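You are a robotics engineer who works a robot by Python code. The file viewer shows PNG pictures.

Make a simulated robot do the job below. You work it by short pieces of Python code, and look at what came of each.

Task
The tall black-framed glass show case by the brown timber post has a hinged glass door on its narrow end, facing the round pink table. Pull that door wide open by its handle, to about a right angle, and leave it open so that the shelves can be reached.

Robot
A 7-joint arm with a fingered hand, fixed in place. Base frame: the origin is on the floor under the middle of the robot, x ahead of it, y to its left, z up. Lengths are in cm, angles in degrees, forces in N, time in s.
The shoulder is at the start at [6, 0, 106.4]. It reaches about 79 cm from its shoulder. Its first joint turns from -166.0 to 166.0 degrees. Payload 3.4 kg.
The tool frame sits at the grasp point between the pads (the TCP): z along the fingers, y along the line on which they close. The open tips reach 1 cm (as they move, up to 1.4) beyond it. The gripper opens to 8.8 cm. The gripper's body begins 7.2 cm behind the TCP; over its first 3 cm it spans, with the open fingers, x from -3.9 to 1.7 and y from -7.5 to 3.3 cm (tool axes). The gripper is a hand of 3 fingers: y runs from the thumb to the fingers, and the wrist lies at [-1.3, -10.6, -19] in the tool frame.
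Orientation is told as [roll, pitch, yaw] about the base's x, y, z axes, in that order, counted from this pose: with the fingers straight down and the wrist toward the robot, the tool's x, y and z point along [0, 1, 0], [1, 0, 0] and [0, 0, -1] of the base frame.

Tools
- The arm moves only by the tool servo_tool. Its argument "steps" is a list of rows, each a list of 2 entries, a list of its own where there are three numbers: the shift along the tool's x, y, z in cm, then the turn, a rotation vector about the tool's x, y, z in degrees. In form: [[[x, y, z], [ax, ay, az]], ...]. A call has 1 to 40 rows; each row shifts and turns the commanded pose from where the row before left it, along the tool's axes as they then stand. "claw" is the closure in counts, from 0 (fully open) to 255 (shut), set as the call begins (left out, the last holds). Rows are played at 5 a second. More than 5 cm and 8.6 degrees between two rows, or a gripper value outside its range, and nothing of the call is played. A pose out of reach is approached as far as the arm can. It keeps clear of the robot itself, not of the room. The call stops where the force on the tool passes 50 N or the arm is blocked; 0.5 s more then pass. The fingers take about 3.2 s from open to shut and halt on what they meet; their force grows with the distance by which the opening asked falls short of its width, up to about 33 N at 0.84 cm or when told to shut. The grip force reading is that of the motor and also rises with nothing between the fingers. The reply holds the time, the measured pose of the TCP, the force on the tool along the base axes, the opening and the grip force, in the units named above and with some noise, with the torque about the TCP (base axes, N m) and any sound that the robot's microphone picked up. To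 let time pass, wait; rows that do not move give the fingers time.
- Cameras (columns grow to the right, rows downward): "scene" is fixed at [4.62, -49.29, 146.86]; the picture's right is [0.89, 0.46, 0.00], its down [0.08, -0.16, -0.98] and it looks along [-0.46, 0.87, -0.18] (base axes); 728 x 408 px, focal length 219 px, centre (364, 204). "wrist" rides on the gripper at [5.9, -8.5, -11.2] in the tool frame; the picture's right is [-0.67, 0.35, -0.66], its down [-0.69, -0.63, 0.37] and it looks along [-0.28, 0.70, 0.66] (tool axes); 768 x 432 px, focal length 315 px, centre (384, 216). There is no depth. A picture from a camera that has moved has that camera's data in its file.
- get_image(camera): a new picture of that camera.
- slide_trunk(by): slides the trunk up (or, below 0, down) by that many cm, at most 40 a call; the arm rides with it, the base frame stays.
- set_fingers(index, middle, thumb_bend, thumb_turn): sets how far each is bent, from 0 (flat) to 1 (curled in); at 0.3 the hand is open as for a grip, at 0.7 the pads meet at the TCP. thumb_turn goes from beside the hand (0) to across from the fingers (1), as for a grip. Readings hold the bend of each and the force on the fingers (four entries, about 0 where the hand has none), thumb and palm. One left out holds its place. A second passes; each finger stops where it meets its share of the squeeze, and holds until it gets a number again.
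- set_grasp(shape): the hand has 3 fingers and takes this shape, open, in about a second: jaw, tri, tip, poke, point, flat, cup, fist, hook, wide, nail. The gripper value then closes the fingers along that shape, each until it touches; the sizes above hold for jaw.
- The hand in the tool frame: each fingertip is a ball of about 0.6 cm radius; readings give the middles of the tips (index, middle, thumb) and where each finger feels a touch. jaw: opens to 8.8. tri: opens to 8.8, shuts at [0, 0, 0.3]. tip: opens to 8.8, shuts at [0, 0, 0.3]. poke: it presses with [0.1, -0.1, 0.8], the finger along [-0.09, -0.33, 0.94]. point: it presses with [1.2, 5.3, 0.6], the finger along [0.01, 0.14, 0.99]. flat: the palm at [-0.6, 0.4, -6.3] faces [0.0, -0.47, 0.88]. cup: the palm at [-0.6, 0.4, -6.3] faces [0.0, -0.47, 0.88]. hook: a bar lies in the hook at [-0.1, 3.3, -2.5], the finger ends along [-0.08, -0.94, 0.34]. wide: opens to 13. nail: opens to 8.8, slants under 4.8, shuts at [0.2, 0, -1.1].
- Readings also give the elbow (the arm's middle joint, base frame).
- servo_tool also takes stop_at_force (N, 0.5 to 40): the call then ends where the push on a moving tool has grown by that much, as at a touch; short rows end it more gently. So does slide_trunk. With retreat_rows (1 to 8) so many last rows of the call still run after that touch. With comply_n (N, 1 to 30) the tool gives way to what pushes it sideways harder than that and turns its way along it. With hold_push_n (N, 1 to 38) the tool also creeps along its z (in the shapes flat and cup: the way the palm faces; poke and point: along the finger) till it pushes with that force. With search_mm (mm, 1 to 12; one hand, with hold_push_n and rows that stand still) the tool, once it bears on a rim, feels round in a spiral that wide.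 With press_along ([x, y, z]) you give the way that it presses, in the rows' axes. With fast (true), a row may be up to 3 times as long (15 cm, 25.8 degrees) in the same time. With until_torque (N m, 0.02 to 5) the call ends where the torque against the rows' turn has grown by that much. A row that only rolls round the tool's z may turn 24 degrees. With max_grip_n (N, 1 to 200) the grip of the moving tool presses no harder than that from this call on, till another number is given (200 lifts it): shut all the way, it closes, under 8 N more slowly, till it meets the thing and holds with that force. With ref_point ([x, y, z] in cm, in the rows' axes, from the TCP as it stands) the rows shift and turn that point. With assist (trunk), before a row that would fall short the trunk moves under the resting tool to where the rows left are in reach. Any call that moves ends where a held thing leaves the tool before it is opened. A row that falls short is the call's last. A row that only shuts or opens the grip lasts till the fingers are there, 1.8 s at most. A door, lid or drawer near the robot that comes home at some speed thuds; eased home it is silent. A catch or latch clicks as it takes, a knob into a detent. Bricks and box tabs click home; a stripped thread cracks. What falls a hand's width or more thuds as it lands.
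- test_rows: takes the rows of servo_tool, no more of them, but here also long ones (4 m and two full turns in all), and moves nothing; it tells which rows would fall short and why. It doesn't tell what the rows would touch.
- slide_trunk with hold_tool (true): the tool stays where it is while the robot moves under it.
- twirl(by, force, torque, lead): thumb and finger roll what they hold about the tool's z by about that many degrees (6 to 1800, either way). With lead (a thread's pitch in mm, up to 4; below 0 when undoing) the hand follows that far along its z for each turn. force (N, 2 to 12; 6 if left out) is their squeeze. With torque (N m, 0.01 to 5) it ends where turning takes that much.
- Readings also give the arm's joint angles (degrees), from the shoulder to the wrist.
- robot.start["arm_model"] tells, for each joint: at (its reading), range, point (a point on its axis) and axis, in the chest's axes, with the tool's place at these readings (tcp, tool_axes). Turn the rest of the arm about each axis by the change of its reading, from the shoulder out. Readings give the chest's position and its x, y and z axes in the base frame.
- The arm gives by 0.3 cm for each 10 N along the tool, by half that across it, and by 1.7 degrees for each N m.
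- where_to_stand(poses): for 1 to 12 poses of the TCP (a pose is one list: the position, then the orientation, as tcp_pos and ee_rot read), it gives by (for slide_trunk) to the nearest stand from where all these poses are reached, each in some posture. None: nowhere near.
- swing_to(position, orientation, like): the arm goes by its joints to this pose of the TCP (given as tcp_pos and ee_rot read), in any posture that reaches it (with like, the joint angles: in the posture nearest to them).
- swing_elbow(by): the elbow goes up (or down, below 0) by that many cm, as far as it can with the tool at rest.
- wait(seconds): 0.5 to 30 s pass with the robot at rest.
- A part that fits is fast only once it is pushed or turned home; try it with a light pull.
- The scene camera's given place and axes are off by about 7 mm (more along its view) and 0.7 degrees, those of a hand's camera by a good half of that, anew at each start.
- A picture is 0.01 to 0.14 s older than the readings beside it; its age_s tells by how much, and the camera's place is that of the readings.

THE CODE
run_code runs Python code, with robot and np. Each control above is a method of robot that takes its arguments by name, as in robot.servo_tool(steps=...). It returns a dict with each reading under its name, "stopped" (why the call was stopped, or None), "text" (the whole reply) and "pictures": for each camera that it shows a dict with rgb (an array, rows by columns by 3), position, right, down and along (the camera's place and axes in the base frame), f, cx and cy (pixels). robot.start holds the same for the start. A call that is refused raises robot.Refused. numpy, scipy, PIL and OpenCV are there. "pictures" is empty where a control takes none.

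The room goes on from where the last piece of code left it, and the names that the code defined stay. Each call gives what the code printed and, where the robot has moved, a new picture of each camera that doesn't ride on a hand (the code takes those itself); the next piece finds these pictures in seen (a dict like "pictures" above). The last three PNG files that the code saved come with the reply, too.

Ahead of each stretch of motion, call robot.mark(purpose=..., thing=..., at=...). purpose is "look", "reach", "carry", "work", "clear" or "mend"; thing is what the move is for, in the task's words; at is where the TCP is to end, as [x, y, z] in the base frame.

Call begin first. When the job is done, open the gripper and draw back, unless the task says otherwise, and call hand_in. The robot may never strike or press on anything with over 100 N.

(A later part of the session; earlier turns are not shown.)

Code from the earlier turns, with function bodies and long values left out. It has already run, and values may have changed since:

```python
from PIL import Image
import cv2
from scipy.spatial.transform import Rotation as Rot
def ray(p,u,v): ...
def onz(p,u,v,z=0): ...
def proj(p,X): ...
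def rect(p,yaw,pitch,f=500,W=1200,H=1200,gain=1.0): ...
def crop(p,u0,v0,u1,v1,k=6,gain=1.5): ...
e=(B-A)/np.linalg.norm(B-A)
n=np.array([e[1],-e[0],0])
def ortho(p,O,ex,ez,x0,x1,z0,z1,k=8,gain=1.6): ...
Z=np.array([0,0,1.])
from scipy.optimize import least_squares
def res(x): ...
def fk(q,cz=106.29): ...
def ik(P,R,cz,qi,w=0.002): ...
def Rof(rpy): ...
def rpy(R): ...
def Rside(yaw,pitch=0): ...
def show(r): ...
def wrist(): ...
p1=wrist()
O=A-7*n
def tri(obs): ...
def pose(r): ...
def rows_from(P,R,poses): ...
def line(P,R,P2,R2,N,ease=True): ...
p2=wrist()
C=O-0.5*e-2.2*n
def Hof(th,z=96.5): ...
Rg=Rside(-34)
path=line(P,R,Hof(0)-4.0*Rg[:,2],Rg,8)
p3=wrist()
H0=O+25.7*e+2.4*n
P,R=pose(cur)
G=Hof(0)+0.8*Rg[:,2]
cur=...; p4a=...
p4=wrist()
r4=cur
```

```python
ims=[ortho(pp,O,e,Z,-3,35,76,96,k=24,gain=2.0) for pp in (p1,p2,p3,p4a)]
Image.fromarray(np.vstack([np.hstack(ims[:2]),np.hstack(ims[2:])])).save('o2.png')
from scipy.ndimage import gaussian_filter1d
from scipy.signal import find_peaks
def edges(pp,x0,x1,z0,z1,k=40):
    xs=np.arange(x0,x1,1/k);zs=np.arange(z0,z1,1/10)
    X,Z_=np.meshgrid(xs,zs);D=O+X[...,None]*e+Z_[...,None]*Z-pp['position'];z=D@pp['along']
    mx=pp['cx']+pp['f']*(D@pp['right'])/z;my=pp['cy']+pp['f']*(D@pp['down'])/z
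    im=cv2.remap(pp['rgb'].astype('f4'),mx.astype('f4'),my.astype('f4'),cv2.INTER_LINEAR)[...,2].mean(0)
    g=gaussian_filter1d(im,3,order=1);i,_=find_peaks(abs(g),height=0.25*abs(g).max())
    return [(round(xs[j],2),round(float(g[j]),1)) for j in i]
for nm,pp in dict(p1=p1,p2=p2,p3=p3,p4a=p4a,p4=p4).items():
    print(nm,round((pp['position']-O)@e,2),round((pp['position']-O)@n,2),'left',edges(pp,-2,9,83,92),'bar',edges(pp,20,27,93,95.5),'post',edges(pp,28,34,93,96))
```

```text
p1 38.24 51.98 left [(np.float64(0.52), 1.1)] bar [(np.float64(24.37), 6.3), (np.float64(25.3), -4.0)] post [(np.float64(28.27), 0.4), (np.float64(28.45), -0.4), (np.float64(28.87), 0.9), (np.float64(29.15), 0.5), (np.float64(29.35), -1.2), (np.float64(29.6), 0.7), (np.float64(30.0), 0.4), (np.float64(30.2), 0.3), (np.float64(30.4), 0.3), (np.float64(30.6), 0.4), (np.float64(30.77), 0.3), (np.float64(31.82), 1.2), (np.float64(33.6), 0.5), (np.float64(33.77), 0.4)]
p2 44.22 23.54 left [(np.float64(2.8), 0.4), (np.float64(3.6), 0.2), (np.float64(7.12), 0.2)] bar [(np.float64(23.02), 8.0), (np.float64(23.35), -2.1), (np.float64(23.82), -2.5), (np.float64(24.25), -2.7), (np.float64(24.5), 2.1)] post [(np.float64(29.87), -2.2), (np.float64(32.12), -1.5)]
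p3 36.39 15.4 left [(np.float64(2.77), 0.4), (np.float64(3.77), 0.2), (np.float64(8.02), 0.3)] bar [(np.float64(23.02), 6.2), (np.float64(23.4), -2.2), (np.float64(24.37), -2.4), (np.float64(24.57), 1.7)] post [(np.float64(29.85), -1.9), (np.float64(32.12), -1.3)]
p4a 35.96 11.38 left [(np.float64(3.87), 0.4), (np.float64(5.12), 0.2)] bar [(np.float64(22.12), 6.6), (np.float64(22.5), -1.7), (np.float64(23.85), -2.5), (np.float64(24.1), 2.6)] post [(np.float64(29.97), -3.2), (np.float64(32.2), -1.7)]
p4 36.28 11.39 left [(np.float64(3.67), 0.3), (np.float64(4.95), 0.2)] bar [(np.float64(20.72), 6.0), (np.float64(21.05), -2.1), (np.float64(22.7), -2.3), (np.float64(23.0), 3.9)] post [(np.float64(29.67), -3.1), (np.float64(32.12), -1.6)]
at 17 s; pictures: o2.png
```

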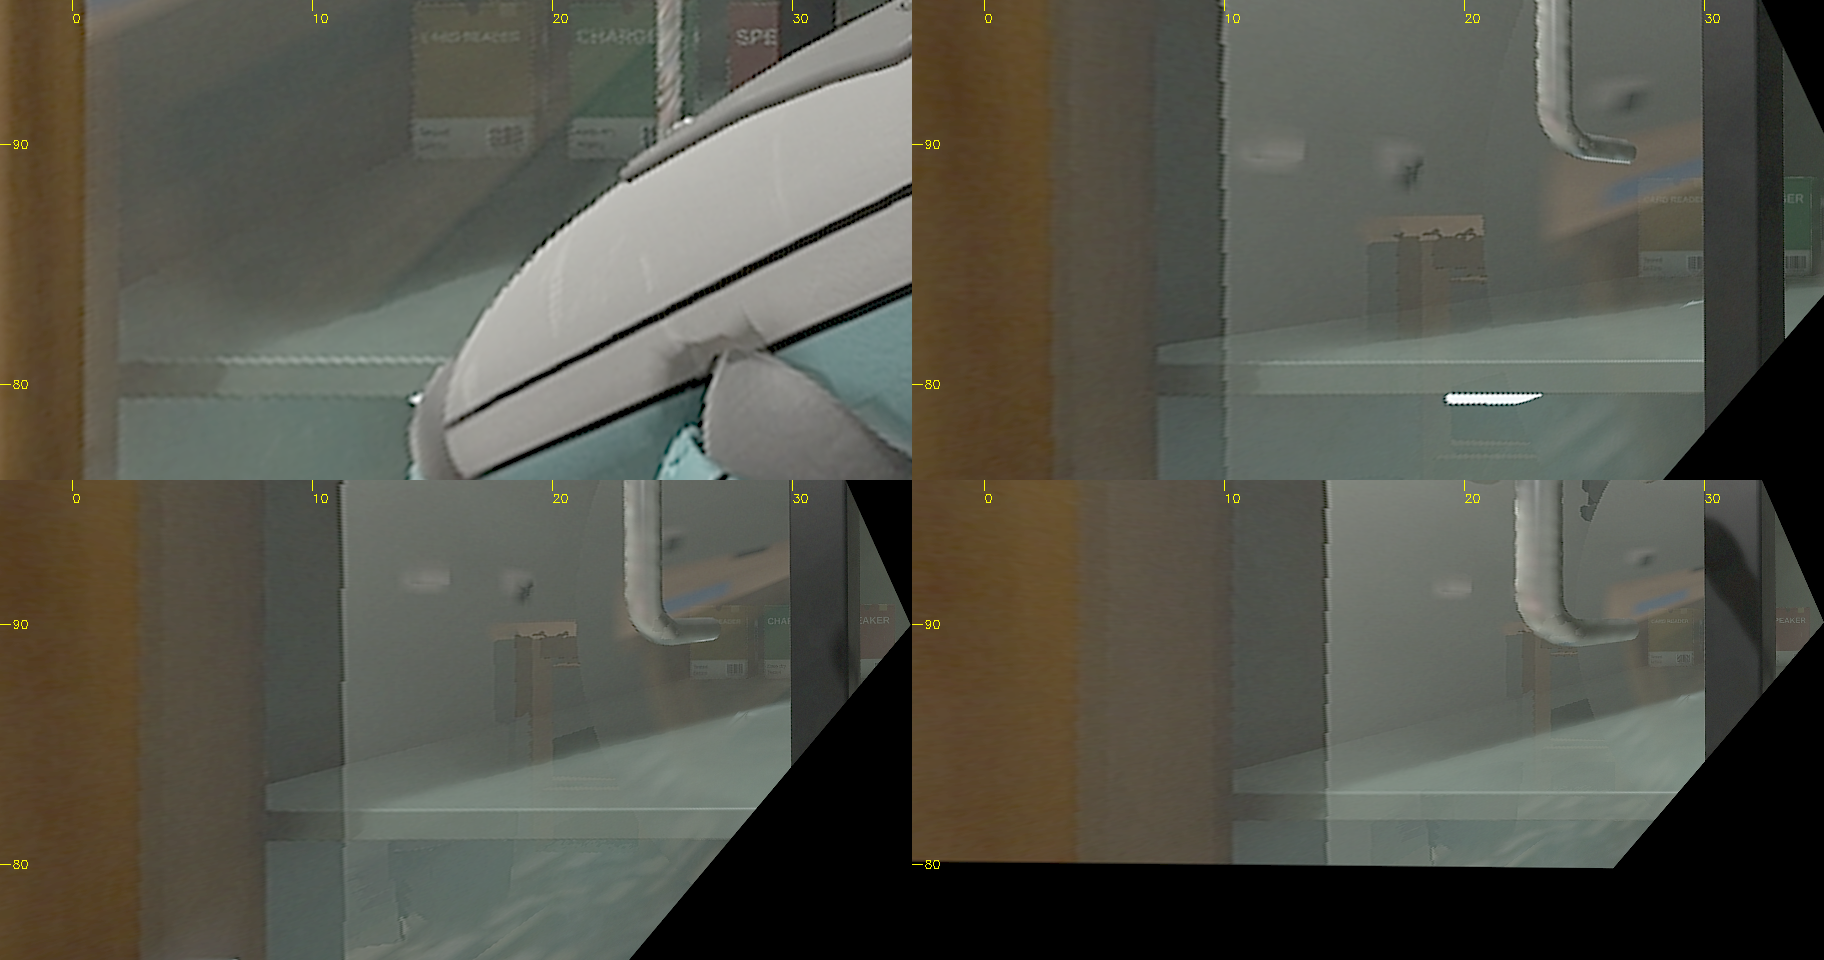

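```python
C=O+0.6*e-1.2*n
H0=O+26.4*e+2.55*n
bt=np.array([0,-0.05,-1.67])
def theta(X):
    a=X[:2]-C[:2];b=H0[:2]-C[:2]
    return -np.degrees(np.arctan2(b[0]*a[1]-b[1]*a[0],a@b)),np.linalg.norm(a)
P,R=pose(cur);print(theta(P+R@bt),theta(H0))
Pc=np.array([59.83,13.14,96.49]);Rc=Rside(-34.4)
ths=[3,5,7.5,10.5,13.5,16.5,19.5,22.5,25.5,28.5,31,33,34]
path=[(Hof(t)-Rc@bt,Rc) for t in ths]
robot.mark(purpose='work',thing='glass door of the show case, by its handle',at=list(map(float,np.round(Hof(66)-Rc@bt,1))))
cur=robot.servo_tool(steps=rows_from(Pc,Rc,path));show(cur)
Pc,Rc=path[-1];print(Pc)
P,R=pose(cur);print(theta(P+R@bt))
p5=wrist();r5=cur
Image.fromarray(crop(p5,0,0,768,432,2,1.5)).save('w5.png')
```

```text
(np.float64(1.7333845939947392), np.float64(26.103594373806505)) (np.float64(-0.0), np.float64(26.07110469466148))
{'stopped': None, 't': 19.7, 'tcp_pos': [54.86, 26.4, 96.32], 'ee_rot': [-90.3, -0.4, 55.6], 'ft_force': [2.1, -1.5, 0.1], 'moment': [0.02, -0.09, -0.07], 'grip_width': 0.0, 'finger_force': 32.3, 'shape': 'jaw', 'bend': [0.73, 0.73, 0.7, 1.0], 'finger forces': [11.1, 0.1, 0.0, 0.0, 7.2, 0.1], 'fingertips': [[0.5, -0.18, 0.1], [-0.98, -0.1, 0.05], [-0.18, -0.04, -0.1]], 'touch': [[0.56, 0.63, -1.65], None, [-0.16, -0.47, -1.82]], 'joint angles': [-49.4, 27.0, -3.9, 107.9, -126.3, 58.4, 56.6], 'elbow': [15.98, 10.96, 117.05], "joints allow a turn about the tool's z of": [140.0, -120.0], 'trunk travel left (down, up)': [-42.7, 16.3], 'chest position': [0.02, 0.16, 95.37]}
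[54.88901746 26.49553043 96.5       ]
(np.float64(33.79417605794509), np.float64(26.105379277013668))
at 20 s; pictures: scene, w5.png
```

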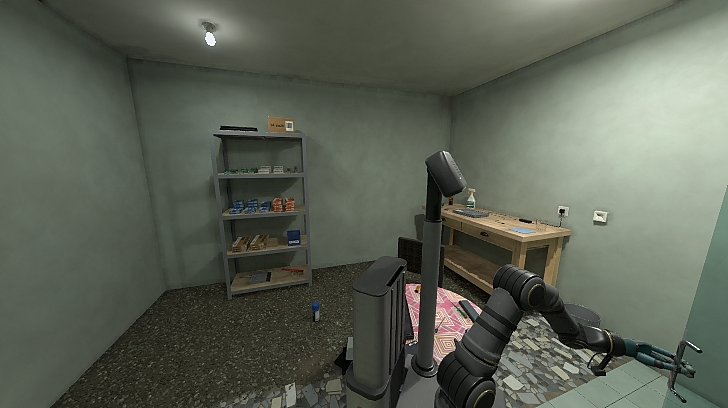

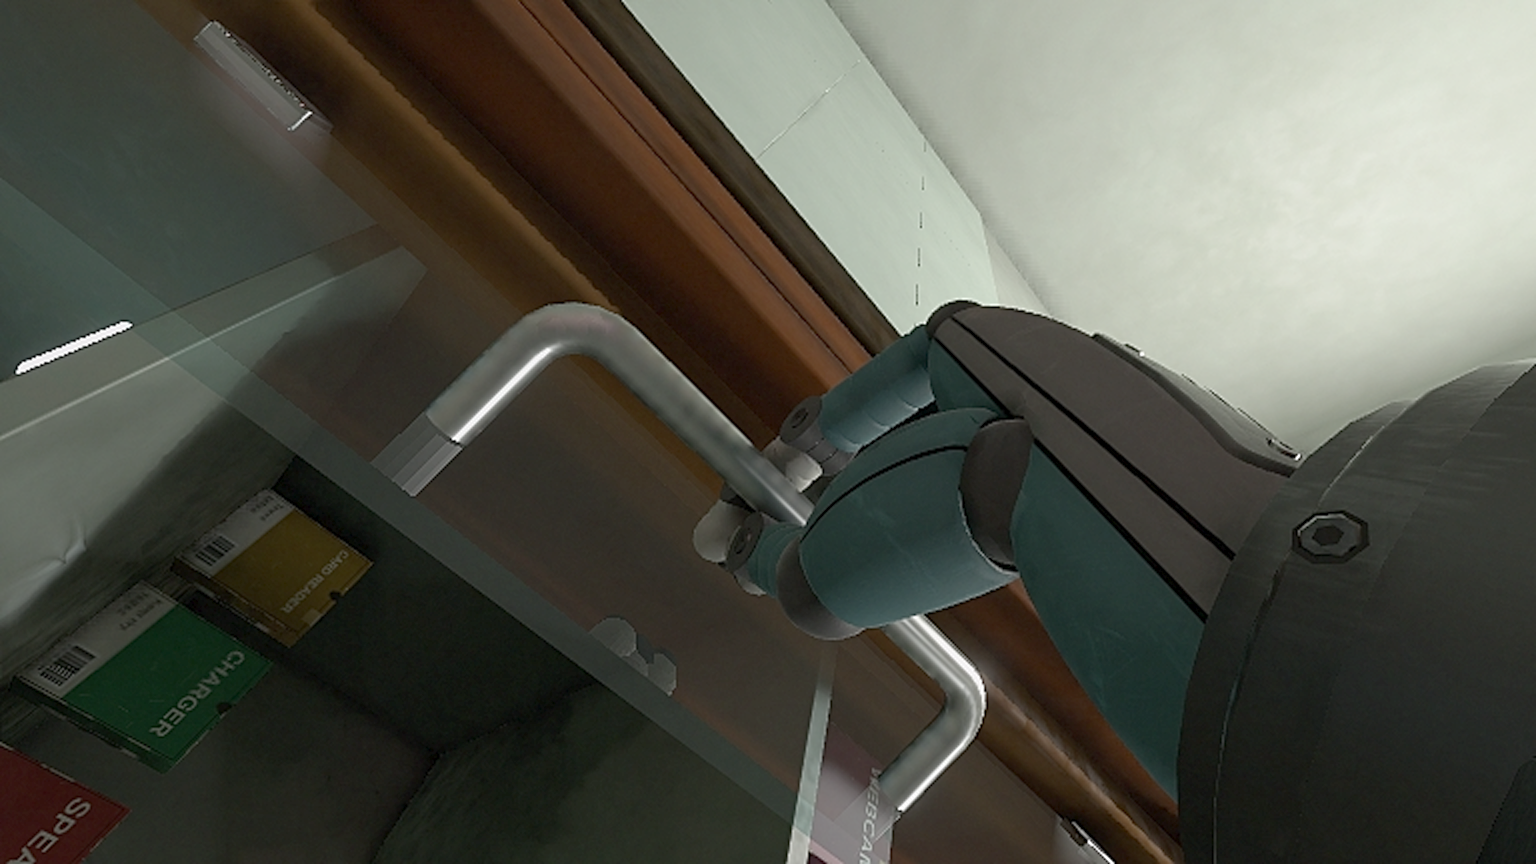

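```python
ths=[35.5,38,41,44,47,50,53,56,59,62,64.3,66,67]
path=[]
for t in ths:
    Rt=Rside(-34.4-7.6*(t-34)/33);path.append((Hof(t)-Rt@bt,Rt))
rows=rows_from(Pc,Rc,path)
tr=robot.test_rows(steps=rows)['text'];print(tr)
if tr.startswith('every'):
    cur=robot.servo_tool(steps=rows);show(cur)
    Pc,Rc=path[-1];print(Pc)
    P,R=pose(cur);print(theta(P+R@bt))
    p6=wrist();r6=cur
    Image.fromarray(crop(p6,0,0,768,432,2,1.5)).save('w6.png')
    s6=robot.get_image(camera='scene')['pictures']['scene']
    Image.fromarray(crop(s6,560,260,728,390,7,1.3)).save('s6.png')
```

```text
every row is in reach
fingertips at the last pose, as now bent (base frame): [[58.1, 40.5, 96.1], [58.2, 40.5, 97.6], [58.1, 40.8, 96.8]]
{'stopped': None, 't': 22.7, 'tcp_pos': [58.65, 40.24, 96.45], 'ee_rot': [-90.2, -0.2, 47.9], 'ft_force': [6.8, -7.4, 0.2], 'moment': [-0.01, -0.13, -0.14], 'grip_width': 0.0, 'finger_force': 32.8, 'shape': 'jaw', 'bend': [0.73, 0.73, 0.72, 1.0], 'finger forces': [14.9, 0.0, 0.0, 0.0, 8.7, 0.0], 'fingertips': [[0.49, -0.02, 0.12], [-0.98, -0.1, 0.05], [-0.12, 0.14, -0.04]], 'touch': [[0.69, 0.7, -1.67], None, [-0.11, -0.28, -1.84]], 'joint angles': [-54.4, 61.3, 1.9, 48.4, -102.7, 63.0, 22.4], 'elbow': [19.88, 19.89, 104.83], "joints allow a turn about the tool's z of": [40.0, -30.0], 'trunk travel left (down, up)': [-42.7, 16.3], 'chest position': [0.07, 0.12, 95.37]}
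[58.1861038  40.72426889 96.5       ]
(np.float64(66.58128458186471), np.float64(25.42773069645914))
at 23 s; pictures: scene, w6.png, s6.png
```

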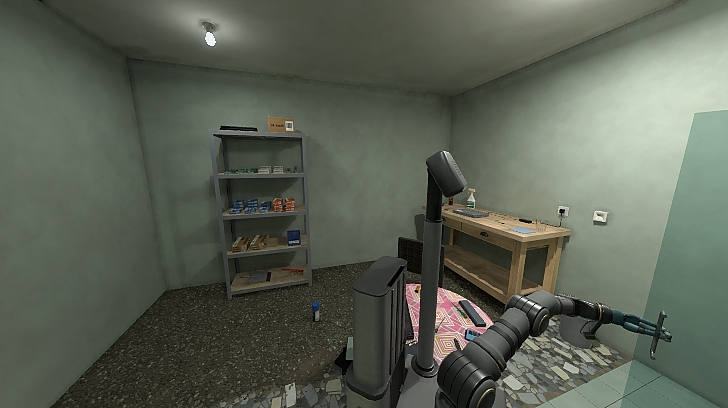

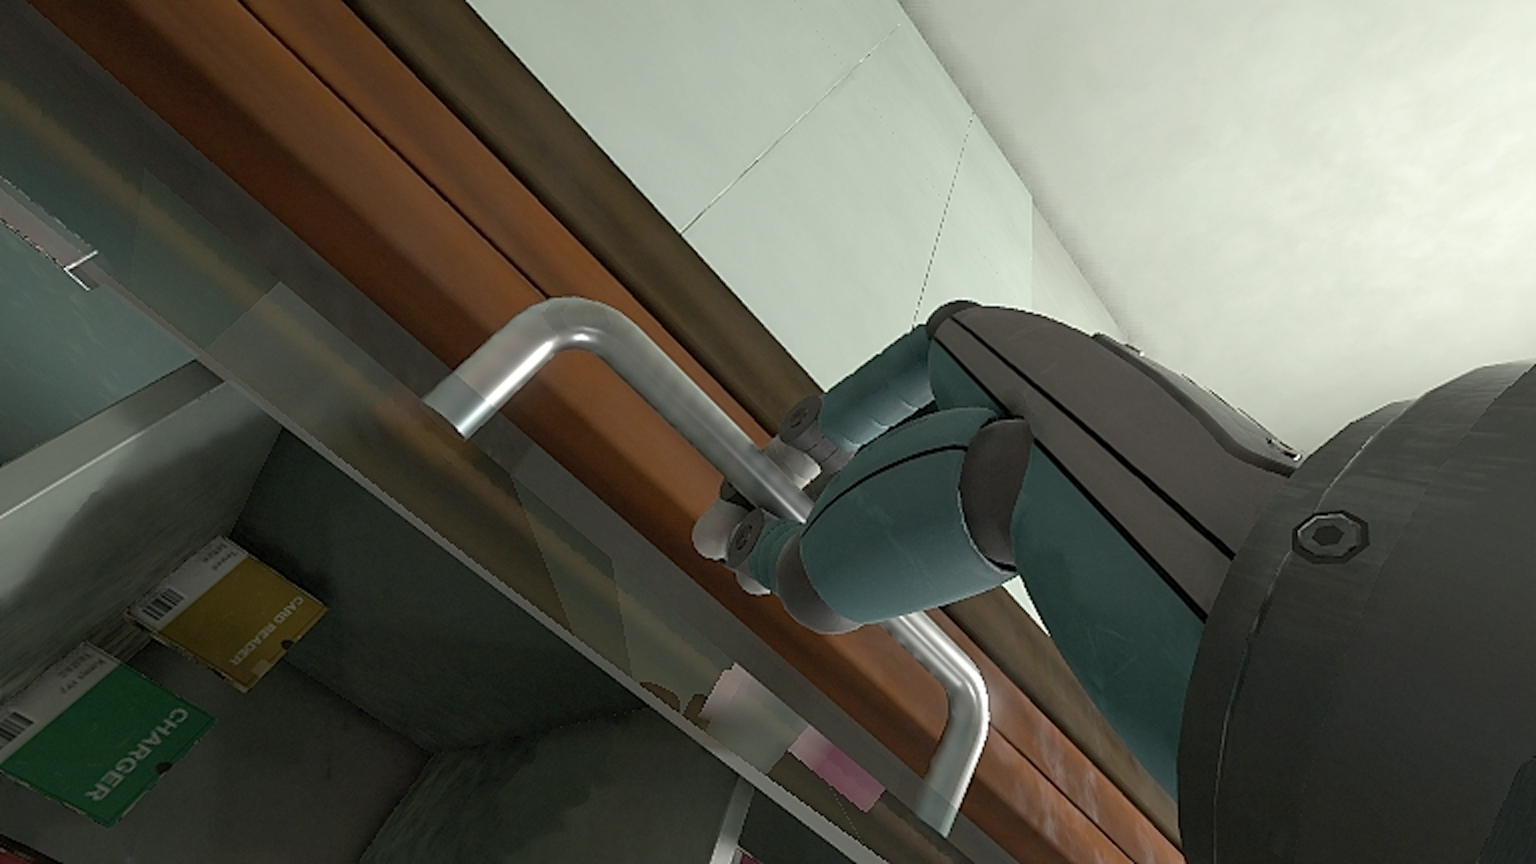

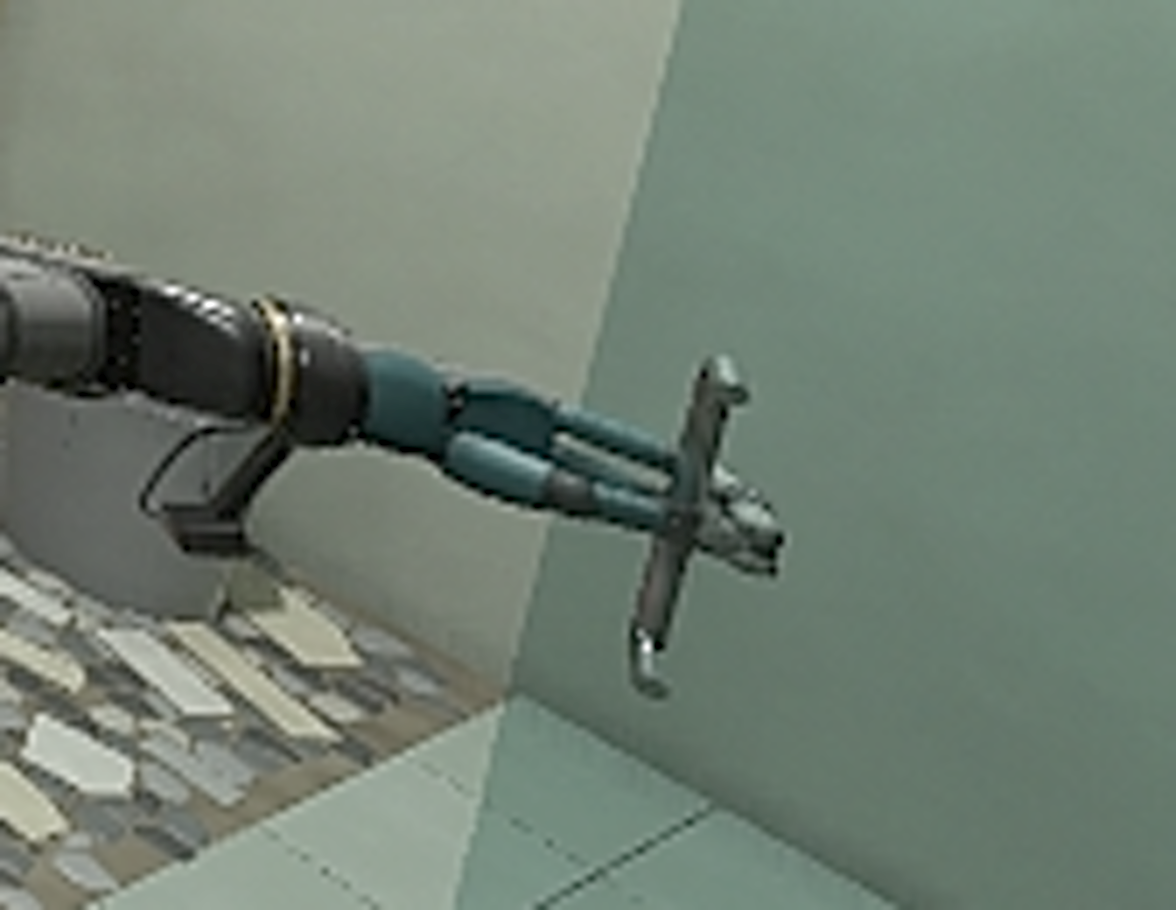

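```python
pts=[]
for r_,b in ((r4,[0,-0.08,-1.67]),(r5,[0,0.08,-1.73]),(r6,[0,0.2,-1.75])):
    P,R=pose(r_);pts.append((P+R@np.array(b))[:2])
pts=np.array(pts);print(pts)
f=least_squares(lambda x:np.linalg.norm(pts-x[:2],axis=1)-x[2],[80,28,26]);print(f.x,(np.r_[f.x[:2],0]-O)@e,(np.r_[f.x[:2],0]-O)@n)
print([np.degrees(np.arctan2(*(q_-f.x[:2])[::-1]))%360 for q_ in np.vstack([H0[:2],pts])])
def bear(p,u,v):
    d=ray(p,u,v);return np.degrees(np.arctan2(d[1],d[0]))
print('cam',p6['position'])
for nm,uv in dict(edge_in=(600,665),edge_out=(606,655),edge_in2=(850,858),edge_out2=(870,850),hinge_a=(90,290),hinge_b=(66,270),hinge_c=(98,252),bar=(690,410),bar2=(930,650),foot=(443,420),foot_top=(930,828)).items():
    print(nm,round(bear(p6,uv[0]/2,uv[1]/2),2))
print('bar pred',np.degrees(np.arctan2(*(pts[2]-p6['position'][:2])[::-1])))
def sc(u,v): return (560+(u+.5)/7-.5,260+(v+.5)/7-.5)
for nm,uv in dict(edge1=(683,0),edge2=(586,390),edge3=(510,690),bartop=(716,365),barbot=(644,660),foot_top=(736,390),foot_bot=(658,688),tip=(770,545)).items():
    print(nm,round(bear(s6,*sc(*uv)),2))
print('bar pred',np.degrees(np.arctan2(*(pts[2]-s6['position'][:2])[::-1])))
# feet distance from their height difference
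for pp,a,b in ((p3,(388,492),(757,778)),(p5,(443,428),(888,800)),(p6,(443,420),(930,828))):
    da=ray(pp,a[0]/2,a[1]/2);db=ray(pp,b[0]/2,b[1]/2)
    sl=db[2]/np.hypot(*db[:2])-da[2]/np.hypot(*da[:2]);D=13.5/sl
    print(D,pp['position'][:2]+D*da[:2]/np.hypot(*da[:2]))
im,rr=rect(p6,-10,15,f=700,W=1000,H=1000,gain=1.7);Image.fromarray(im).save('r6.png')
```

```text
[[58.21537909 13.67502647]
 [53.4778052  27.44343917]
 [57.48564899 41.56164952]]
[77.88552075 28.14260898 24.41772751] 2.22237360099442 -0.5109942379982343
[np.float64(218.16730654028694), np.float64(216.33484724455136), np.float64(181.64081426797793), np.float64(146.6630715509549)]
cam [44.51 41.5  90.64]
edge_in -21.46
edge_out -20.53
edge_in2 -21.47
edge_out2 -19.68
hinge_a -22.35
hinge_b -22.27
hinge_c -20.22
bar 0.53
bar2 0.23
foot -14.21
foot_top -14.07
bar pred 0.2722199691768705
edge1 62.69
edge2 62.65
edge3 62.65
bartop 61.03
barbot 60.92
foot_top 60.69
foot_bot 60.64
tip 59.74
bar pred 59.8053110903967
18.294456859277552 [60.4186701  11.03073635]
13.158840867060935 [54.07125835 24.11043032]
11.683278615738473 [55.83557367 38.63113606]
at 23 s; pictures: r6.png
```

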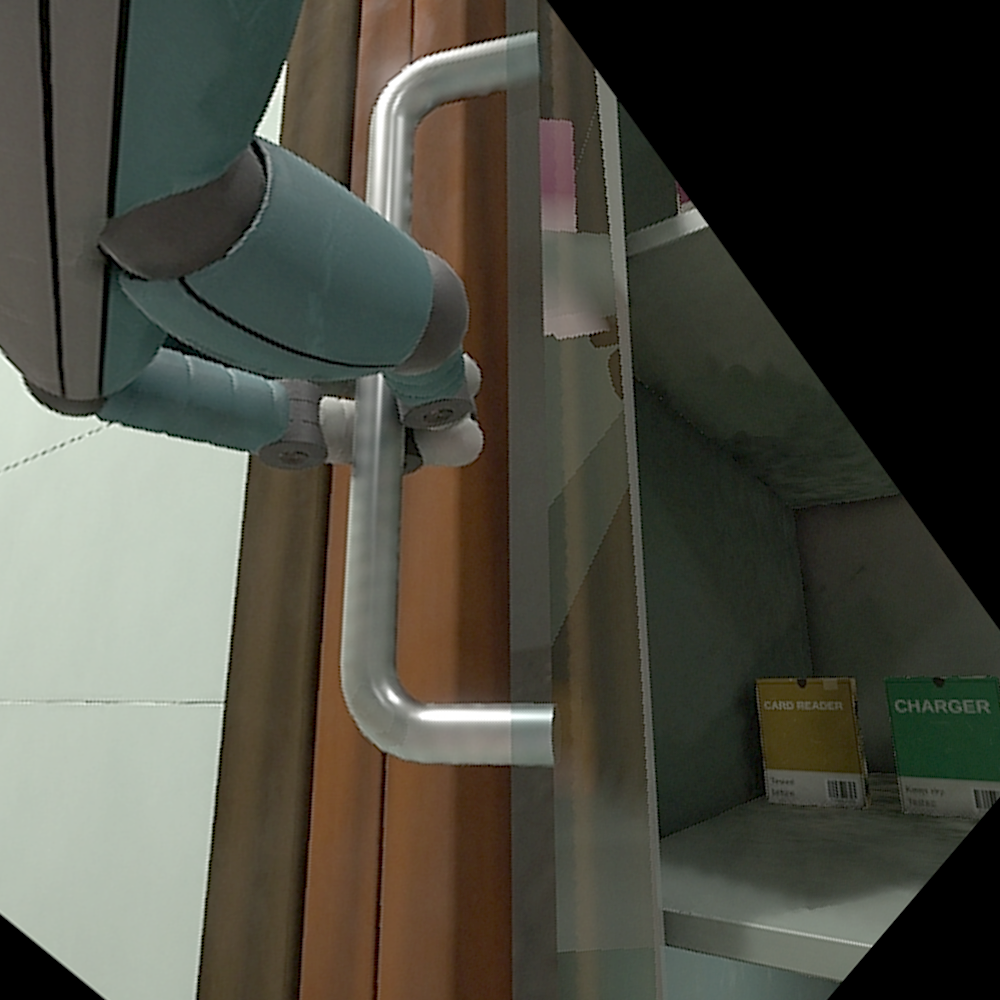

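```python
C2=np.array([79.4,28.4,0]);B66=np.array([57.49,41.56,96.5])
def Rz(a): return Rot.from_euler('z',a,degrees=True).as_matrix()
def bar(th): return C2+Rz(66-th)@(B66-C2)
def dm(th):
    a=np.radians(156.8+66-th);return np.array([np.cos(a),np.sin(a),0]),np.array([np.sin(a),-np.cos(a),0])
def corners(th):
    d,m=dm(th);return bar(th)+3.4*d-3.33*m,bar(th)+3.4*d-3.9*m
R2=Rside(-17.5);b2=np.array([0,1.8,0.15])
d66,m66=dm(66)
Pin=bar(66)-R2@b2-0.3*m66
Ppre=Pin+5.2*d66
print(Pin,Ppre)
back=Pc-4.6*Rc[:,2]+0.2*Rc[:,1]
path=[(back,Rc),(Ppre,R2),(Pin,R2)]+[(bar(t)-R2@b2,R2) for t in (72,78,84,88,90,91,92,93)]
q=np.array(cur['joint angles'])
for (Pn,Rn),t in zip(path,(66,66,66,72,78,84,88,90,91,92,93)):
    q,er=ik(Pn,Rn,95.4,q);f_=fk(q,95.4)[2]
    print(t,np.round(Pn,1),np.round(q),round(er,2),round(np.linalg.norm(f_[5]-f_[1]),1),'bar',np.round(Rn.T@(bar(t)-Pn),1)[1:],'corners',[np.round(Rn.T@(c-Pn),1)[1:] for c in corners(t)])
print(robot.test_rows(steps=rows_from(Pc,Rc,path))['text'])
P,R=pose(r6)
Image.fromarray(ortho(p6,P+0.75*R[:,0],R[:,2],R[:,1],-10,4,-7,7,k=70,gain=1.7)).save('h.png')
```

```text
[56.68748945 39.61267476 96.5       ] [51.90798568 41.66117269 96.5       ]
66 [54.9 44.  96.5] [ -59.   67.    4.   38. -100.   67.   16.] 0.0 56.2 bar [-0.   3.5] corners [array([-4.3,  1.4]), array([-4.8,  1.6])]
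66 [51.9 41.7 96.5] [ -51.   37.    7.   92. -131.   53.   50.] 0.0 44.8 bar [1.6 5.4] corners [array([-1.4,  1.6]), array([-2. ,  1.6])]
66 [56.7 39.6 96.5] [ -46.   39.    5.   88. -136.   48.   54.] 0.0 46.0 bar [2.1 0.2] corners [array([-0.9, -3.5]), array([-1.4, -3.6])]
72 [58.3 42.1 96.5] [ -47.   45.    5.   77. -133.   45.   49.] 0.0 48.9 bar [1.8 0.1] corners [array([-0.8, -3.9]), array([-1.3, -4. ])]
78 [60.  44.2 96.5] [ -47.   51.    5.   66. -130.   42.   43.] 0.0 51.6 bar [1.8 0.1] corners [array([-0.3, -4.1]), array([-0.9, -4.3])]
84 [61.9 46.  96.5] [ -47.   59.    6.   53. -125.   39.   36.] 0.0 54.2 bar [1.8 0.1] corners [array([ 0.1, -4.3]), array([-0.4, -4.5])]
88 [63.3 47.1 96.5] [ -47.   66.    7.   40. -120.   36.   28.] 0.0 56.0 bar [1.8 0.1] corners [array([ 0.4, -4.4]), array([-0.1, -4.7])]
90 [64.1 47.7 96.5] [ -47.   71.    9.   31. -117.   34.   21.] 0.0 56.9 bar [1.8 0.2] corners [array([ 0.6, -4.5]), array([ 0.1, -4.7])]
91 [64.4 47.9 96.5] [ -47.   75.   11.   24. -114.   33.   15.] 0.0 57.3 bar [1.8 0.2] corners [array([ 0.7, -4.5]), array([ 0.2, -4.8])]
92 [64.8 48.2 96.5] [ -48.   80.   14.   14. -110.   31.    7.] 0.19 57.5 bar [1.8 0.2] corners [array([ 0.8, -4.5]), array([ 0.3, -4.8])]
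93 [65.2 48.4 96.5] [ -47.   80.   14.   14. -110.   31.    8.] 0.58 57.5 bar [1.8 0.2] corners [array([ 0.8, -4.5]), array([ 0.4, -4.8])]
would fall short: row 11 (row 11: the arm is stretched; short by 0.5 cm and 0.0 degrees; no clear posture reaches the last pose from here; with assist the robot looks for a place from which the rows are in reach)
fingertips at the last pose, as now bent (base frame): [[65.2, 48.3, 96.2], [65.2, 48.3, 97.7], [65.0, 48.5, 96.9]]
at 23 s; pictures: scene, h.png
```

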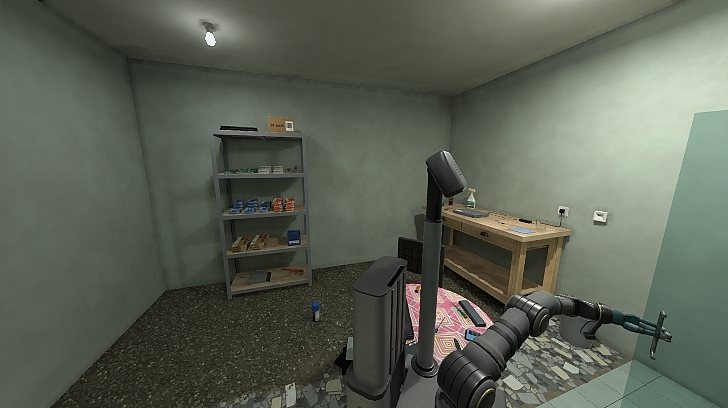

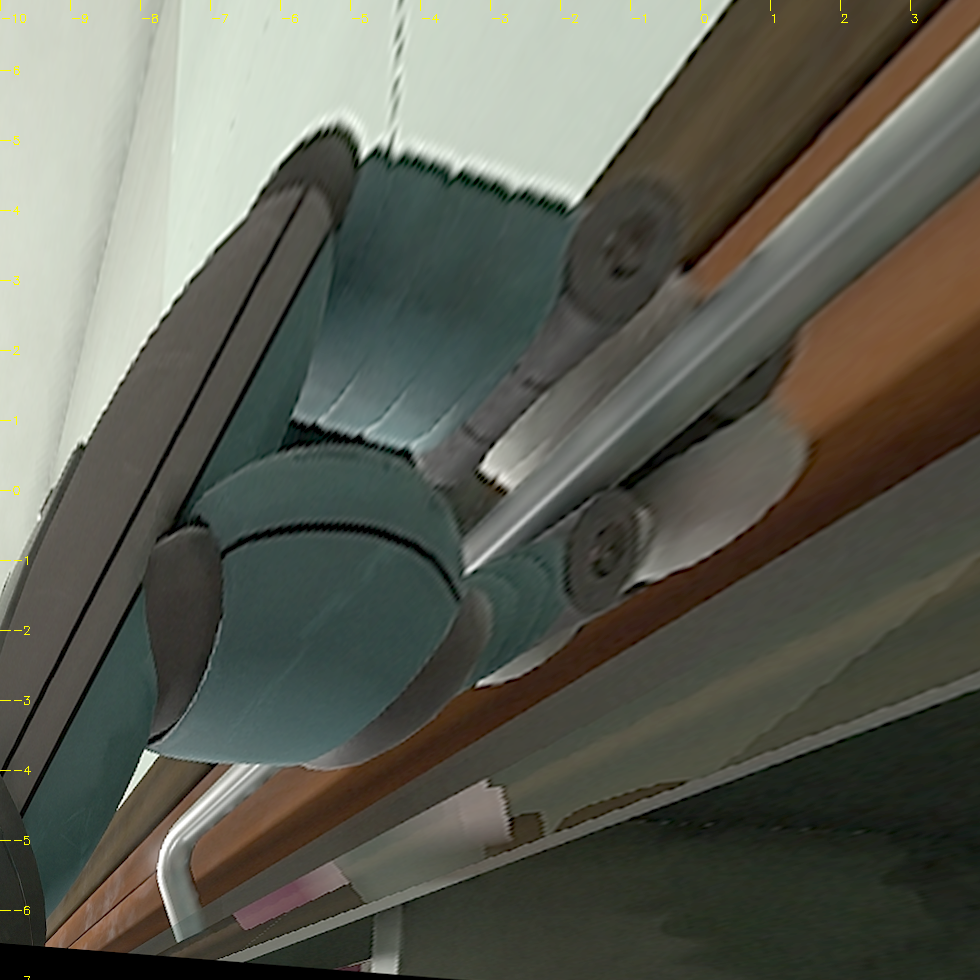

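```python
co=corners(66)[0]
print(Rc.T@(co-Pc))
robot.mark(purpose='reach',thing='handle of the show case door, from behind the bar',at=list(map(float,np.round(Pin,1))))
cur=robot.servo_tool(steps=[[[0,0,0],[0,0,0]]],claw=195);show(cur)
p7=wrist()
Image.fromarray(crop(p7,0,0,768,432,2,1.5)).save('w7.png')
path=[]
for yaw,y,z in [(-42,-4.25,-2.6),(-41,-4.25,-1.7),(-39,-4.2,-0.6),(-35,-4.0,0.5),(-30,-3.5,1.4),(-24.5,-2.7,2.0),(-20,-1.9,2.1),(-17.5,-1.3,1.9)]:
    Rn=Rside(yaw);Pn=co-Rn@np.array([0,y,z]);path.append((Pn,Rn));print(np.round(Pn,1),np.round(Rn.T@(bar(66)-Pn),2))
if max(cur['finger forces'])<0.6:
    cur=robot.servo_tool(steps=rows_from(Pc,Rc,path));show(cur);Pc,Rc=path[-1]
    cur=robot.set_fingers(index=0.71,middle=0.71,thumb_bend=0.2);show(cur)
    p8=wrist();r8=cur
    Image.fromarray(crop(p8,0,0,768,432,2,1.5)).save('w8.png')
    s8=robot.get_image(camera='scene')['pictures']['scene']
    Image.fromarray(crop(s8,560,260,728,390,7,1.3)).save('s8.png')
```

```text
[ 0.         -4.09276051 -3.22198192]
{'stopped': None, 't': 25.7, 'tcp_pos': [58.71, 40.19, 96.47], 'ee_rot': [-90.4, -0.2, 47.7], 'ft_force': [0.6, 0.4, 0.9], 'mean force': [1.12, -0.04, -0.51], 'moment': [-0.01, 0.02, 0.01], 'grip_width': 2.1, 'finger_force': 0.0, 'shape': 'jaw', 'bend': [0.6, 0.6, 0.59, 1.0], 'finger forces': [0.0, 0.1, 0.1, 0.1, 0.0, 0.0], 'fingertips': [[0.43, 1.74, 0.33], [-0.88, 1.64, 0.45], [-0.02, -1.77, 0.14]], 'joint angles': [-54.2, 61.2, 1.7, 48.6, -102.8, 62.9, 22.6], 'elbow': [20.24, 19.54, 104.9], "joints allow a turn about the tool's z of": [40.0, -30.0], 'trunk travel left (down, up)': [-42.7, 16.3], 'chest position': [-0.02, 0.21, 95.37]}
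[57.8 41.3 96.5] [ 0.   -0.   -0.45]
[57.1 41.9 96.5] [ 0.   -0.04  0.52]
[56.2 42.7 96.5] [ 0.   -0.07  1.76]
[54.9 43.4 96.5] [ 0.   -0.05  3.15]
[53.6 43.6 96.5] [0.   0.21 4.38]
[52.4 43.1 96.5] [0.   0.71 5.32]
[51.7 42.3 96.5] [0.   1.24 5.68]
[51.6 41.6 96.5] [0.   1.68 5.61]
{'stopped': None, 't': 27.8, 'tcp_pos': [51.54, 41.51, 96.65], 'ee_rot': [-90.2, -0.3, 73.0], 'ft_force': [-0.6, -0.1, 0.2], 'moment': [-0.02, 0.01, -0.01], 'grip_width': 2.04, 'finger_force': 0.1, 'shape': 'jaw', 'bend': [0.6, 0.61, 0.6, 1.0], 'finger forces': [0.1, 0.0, 0.0, 0.0, 0.0, 0.0], 'fingertips': [[0.51, 1.61, 0.43], [-0.88, 1.64, 0.45], [-0.02, -1.77, 0.14]], 'joint angles': [-57.7, 35.4, -1.3, 93.6, -130.0, 51.4, 54.3], 'elbow': [15.74, 15.26, 114.87], "joints allow a turn about the tool's z of": [100.0, -90.0], 'trunk travel left (down, up)': [-42.7, 16.3], 'chest position': [-0.1, 0.08, 95.36]}
{'stopped': None, 't': 28.6, 'tcp_pos': [51.54, 41.53, 96.64], 'ee_rot': [-90.2, -0.3, 72.9], 'ft_force': [-0.5, -0.3, 0.6], 'mean force': [-0.07, 0.0, -0.44], 'moment': [-0.02, -0.02, 0.0], 'grip_width': 4.4, 'finger_force': 0.1, 'shape': 'fingers', 'bend': [0.71, 0.71, 0.16, 1.0], 'finger forces': [0.0, 0.1, 0.0, 0.0, 0.0, 0.0], 'fingertips': [[0.49, 0.36, 0.18], [-0.92, 0.37, 0.16], [-0.52, -5.37, -0.08]], 'joint angles': [-57.7, 35.5, -1.3, 93.4, -129.8, 51.4, 54.1], 'elbow': [15.74, 15.26, 114.87], 'trunk travel left (down, up)': [-42.7, 16.3], 'chest position': [-0.1, 0.09, 95.36]}
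at 29 s; pictures: scene, w7.png, w8.png, s8.png
```

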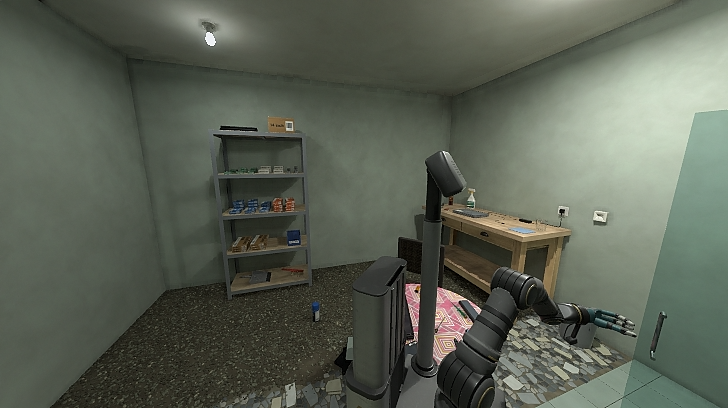

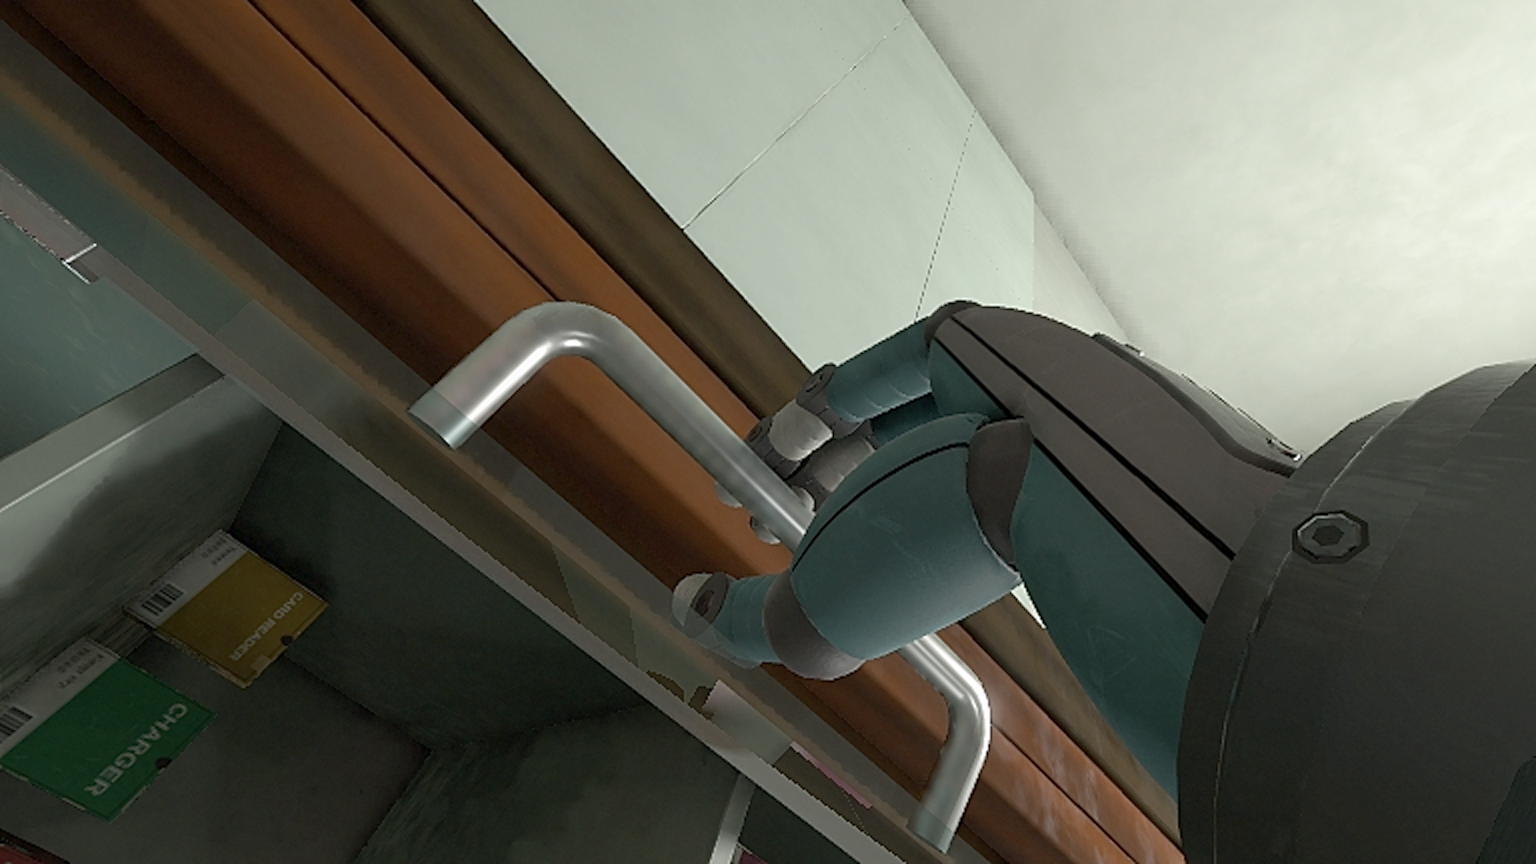

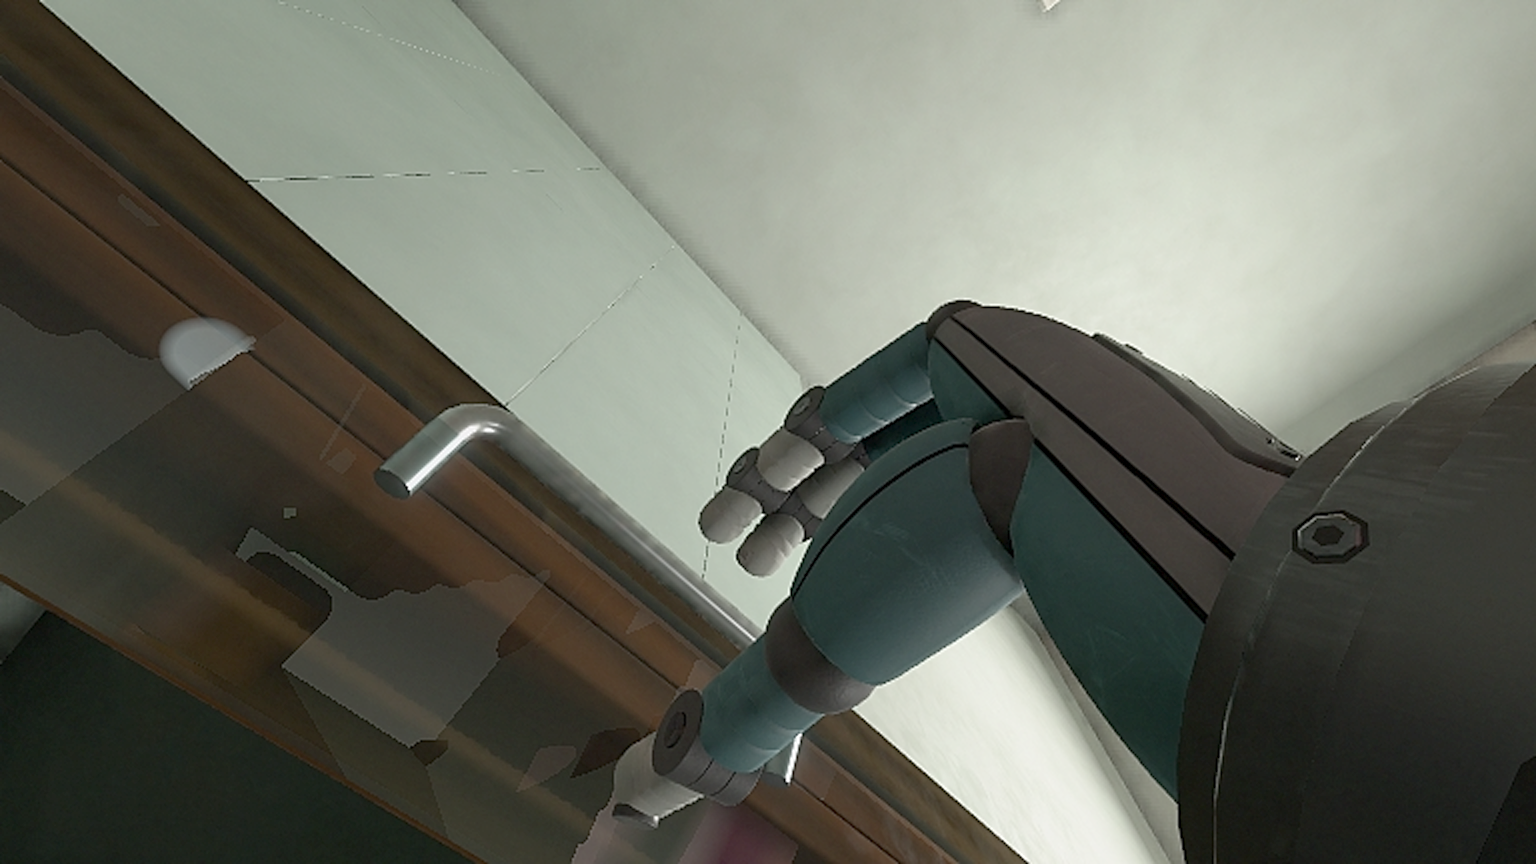

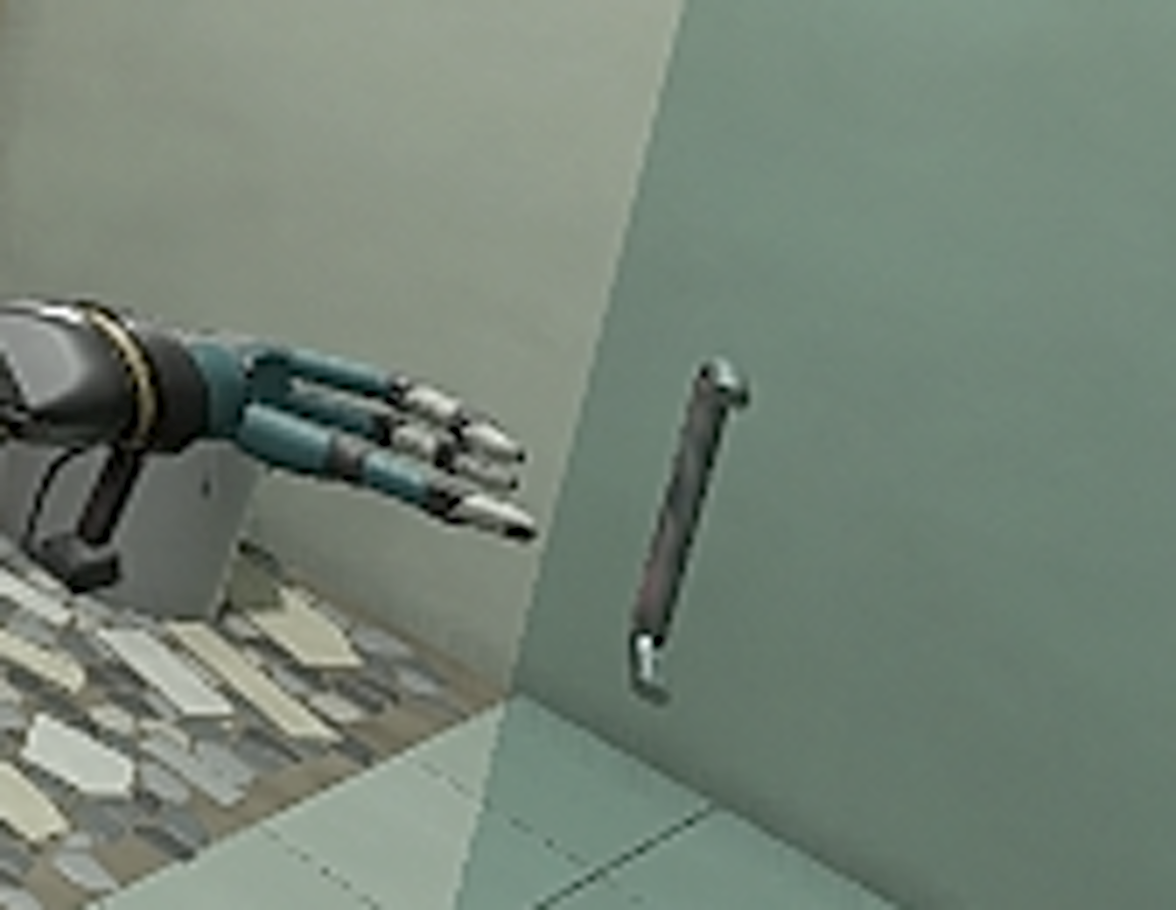

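```python
def pb(p,X): return round(float(np.degrees(np.arctan2(*(X[:2]-p['position'][:2])[::-1]))),2)
def isect(obs):
    M=np.zeros((2,2));b=np.zeros(2)
    for p,a in obs:
        d=np.array([np.cos(np.radians(a)),np.sin(np.radians(a))]);Q=np.eye(2)-np.outer(d,d);M+=Q;b+=Q@p['position'][:2]
    return np.linalg.solve(M,b)
def pano(p,a0,a1,t0,t1,k=25,gain=1.7):
    an=np.radians(np.arange(a0,a1,-1/k));ts=np.arange(t1,t0,-np.radians(1/k))
    Aa,T=np.meshgrid(an,ts);D=np.stack([np.cos(Aa),np.sin(Aa),T],-1);z=D@p['along']
    im=cv2.remap(p['rgb'],(p['cx']+p['f']*(D@p['right'])/z).astype('f4'),(p['cy']+p['f']*(D@p['down'])/z).astype('f4'),cv2.INTER_CUBIC)
    im=(255*(im/255.)**(1/gain)).astype('u1').copy()
    for a in range(int(a0),int(a1),-2):
        u=int((a0-a)*k);cv2.line(im,(u,0),(u,10),(255,255,0));cv2.putText(im,str(a),(u,22),0,0.4,(255,255,0))
    return im
Image.fromarray(np.vstack([pano(p7,10,-30,-0.2,0.15),pano(p8,22,-18,-0.2,0.15)])).save('pn.png')
for t in (66,65,64):
    print(t,[(pb(p,bar(t)),pb(p,corners(t)[0]),pb(p,corners(t)[1])) for p in (p7,p8)])
```

```text
66 [(1.25, -9.72, -13.5), (13.25, 10.75, 8.92)]
65 [(-0.47, -13.04, -16.9), (12.3, 9.14, 7.22)]
64 [(-2.27, -16.43, -20.33), (11.31, 7.46, 5.45)]
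at 29 s; pictures: pn.png
```

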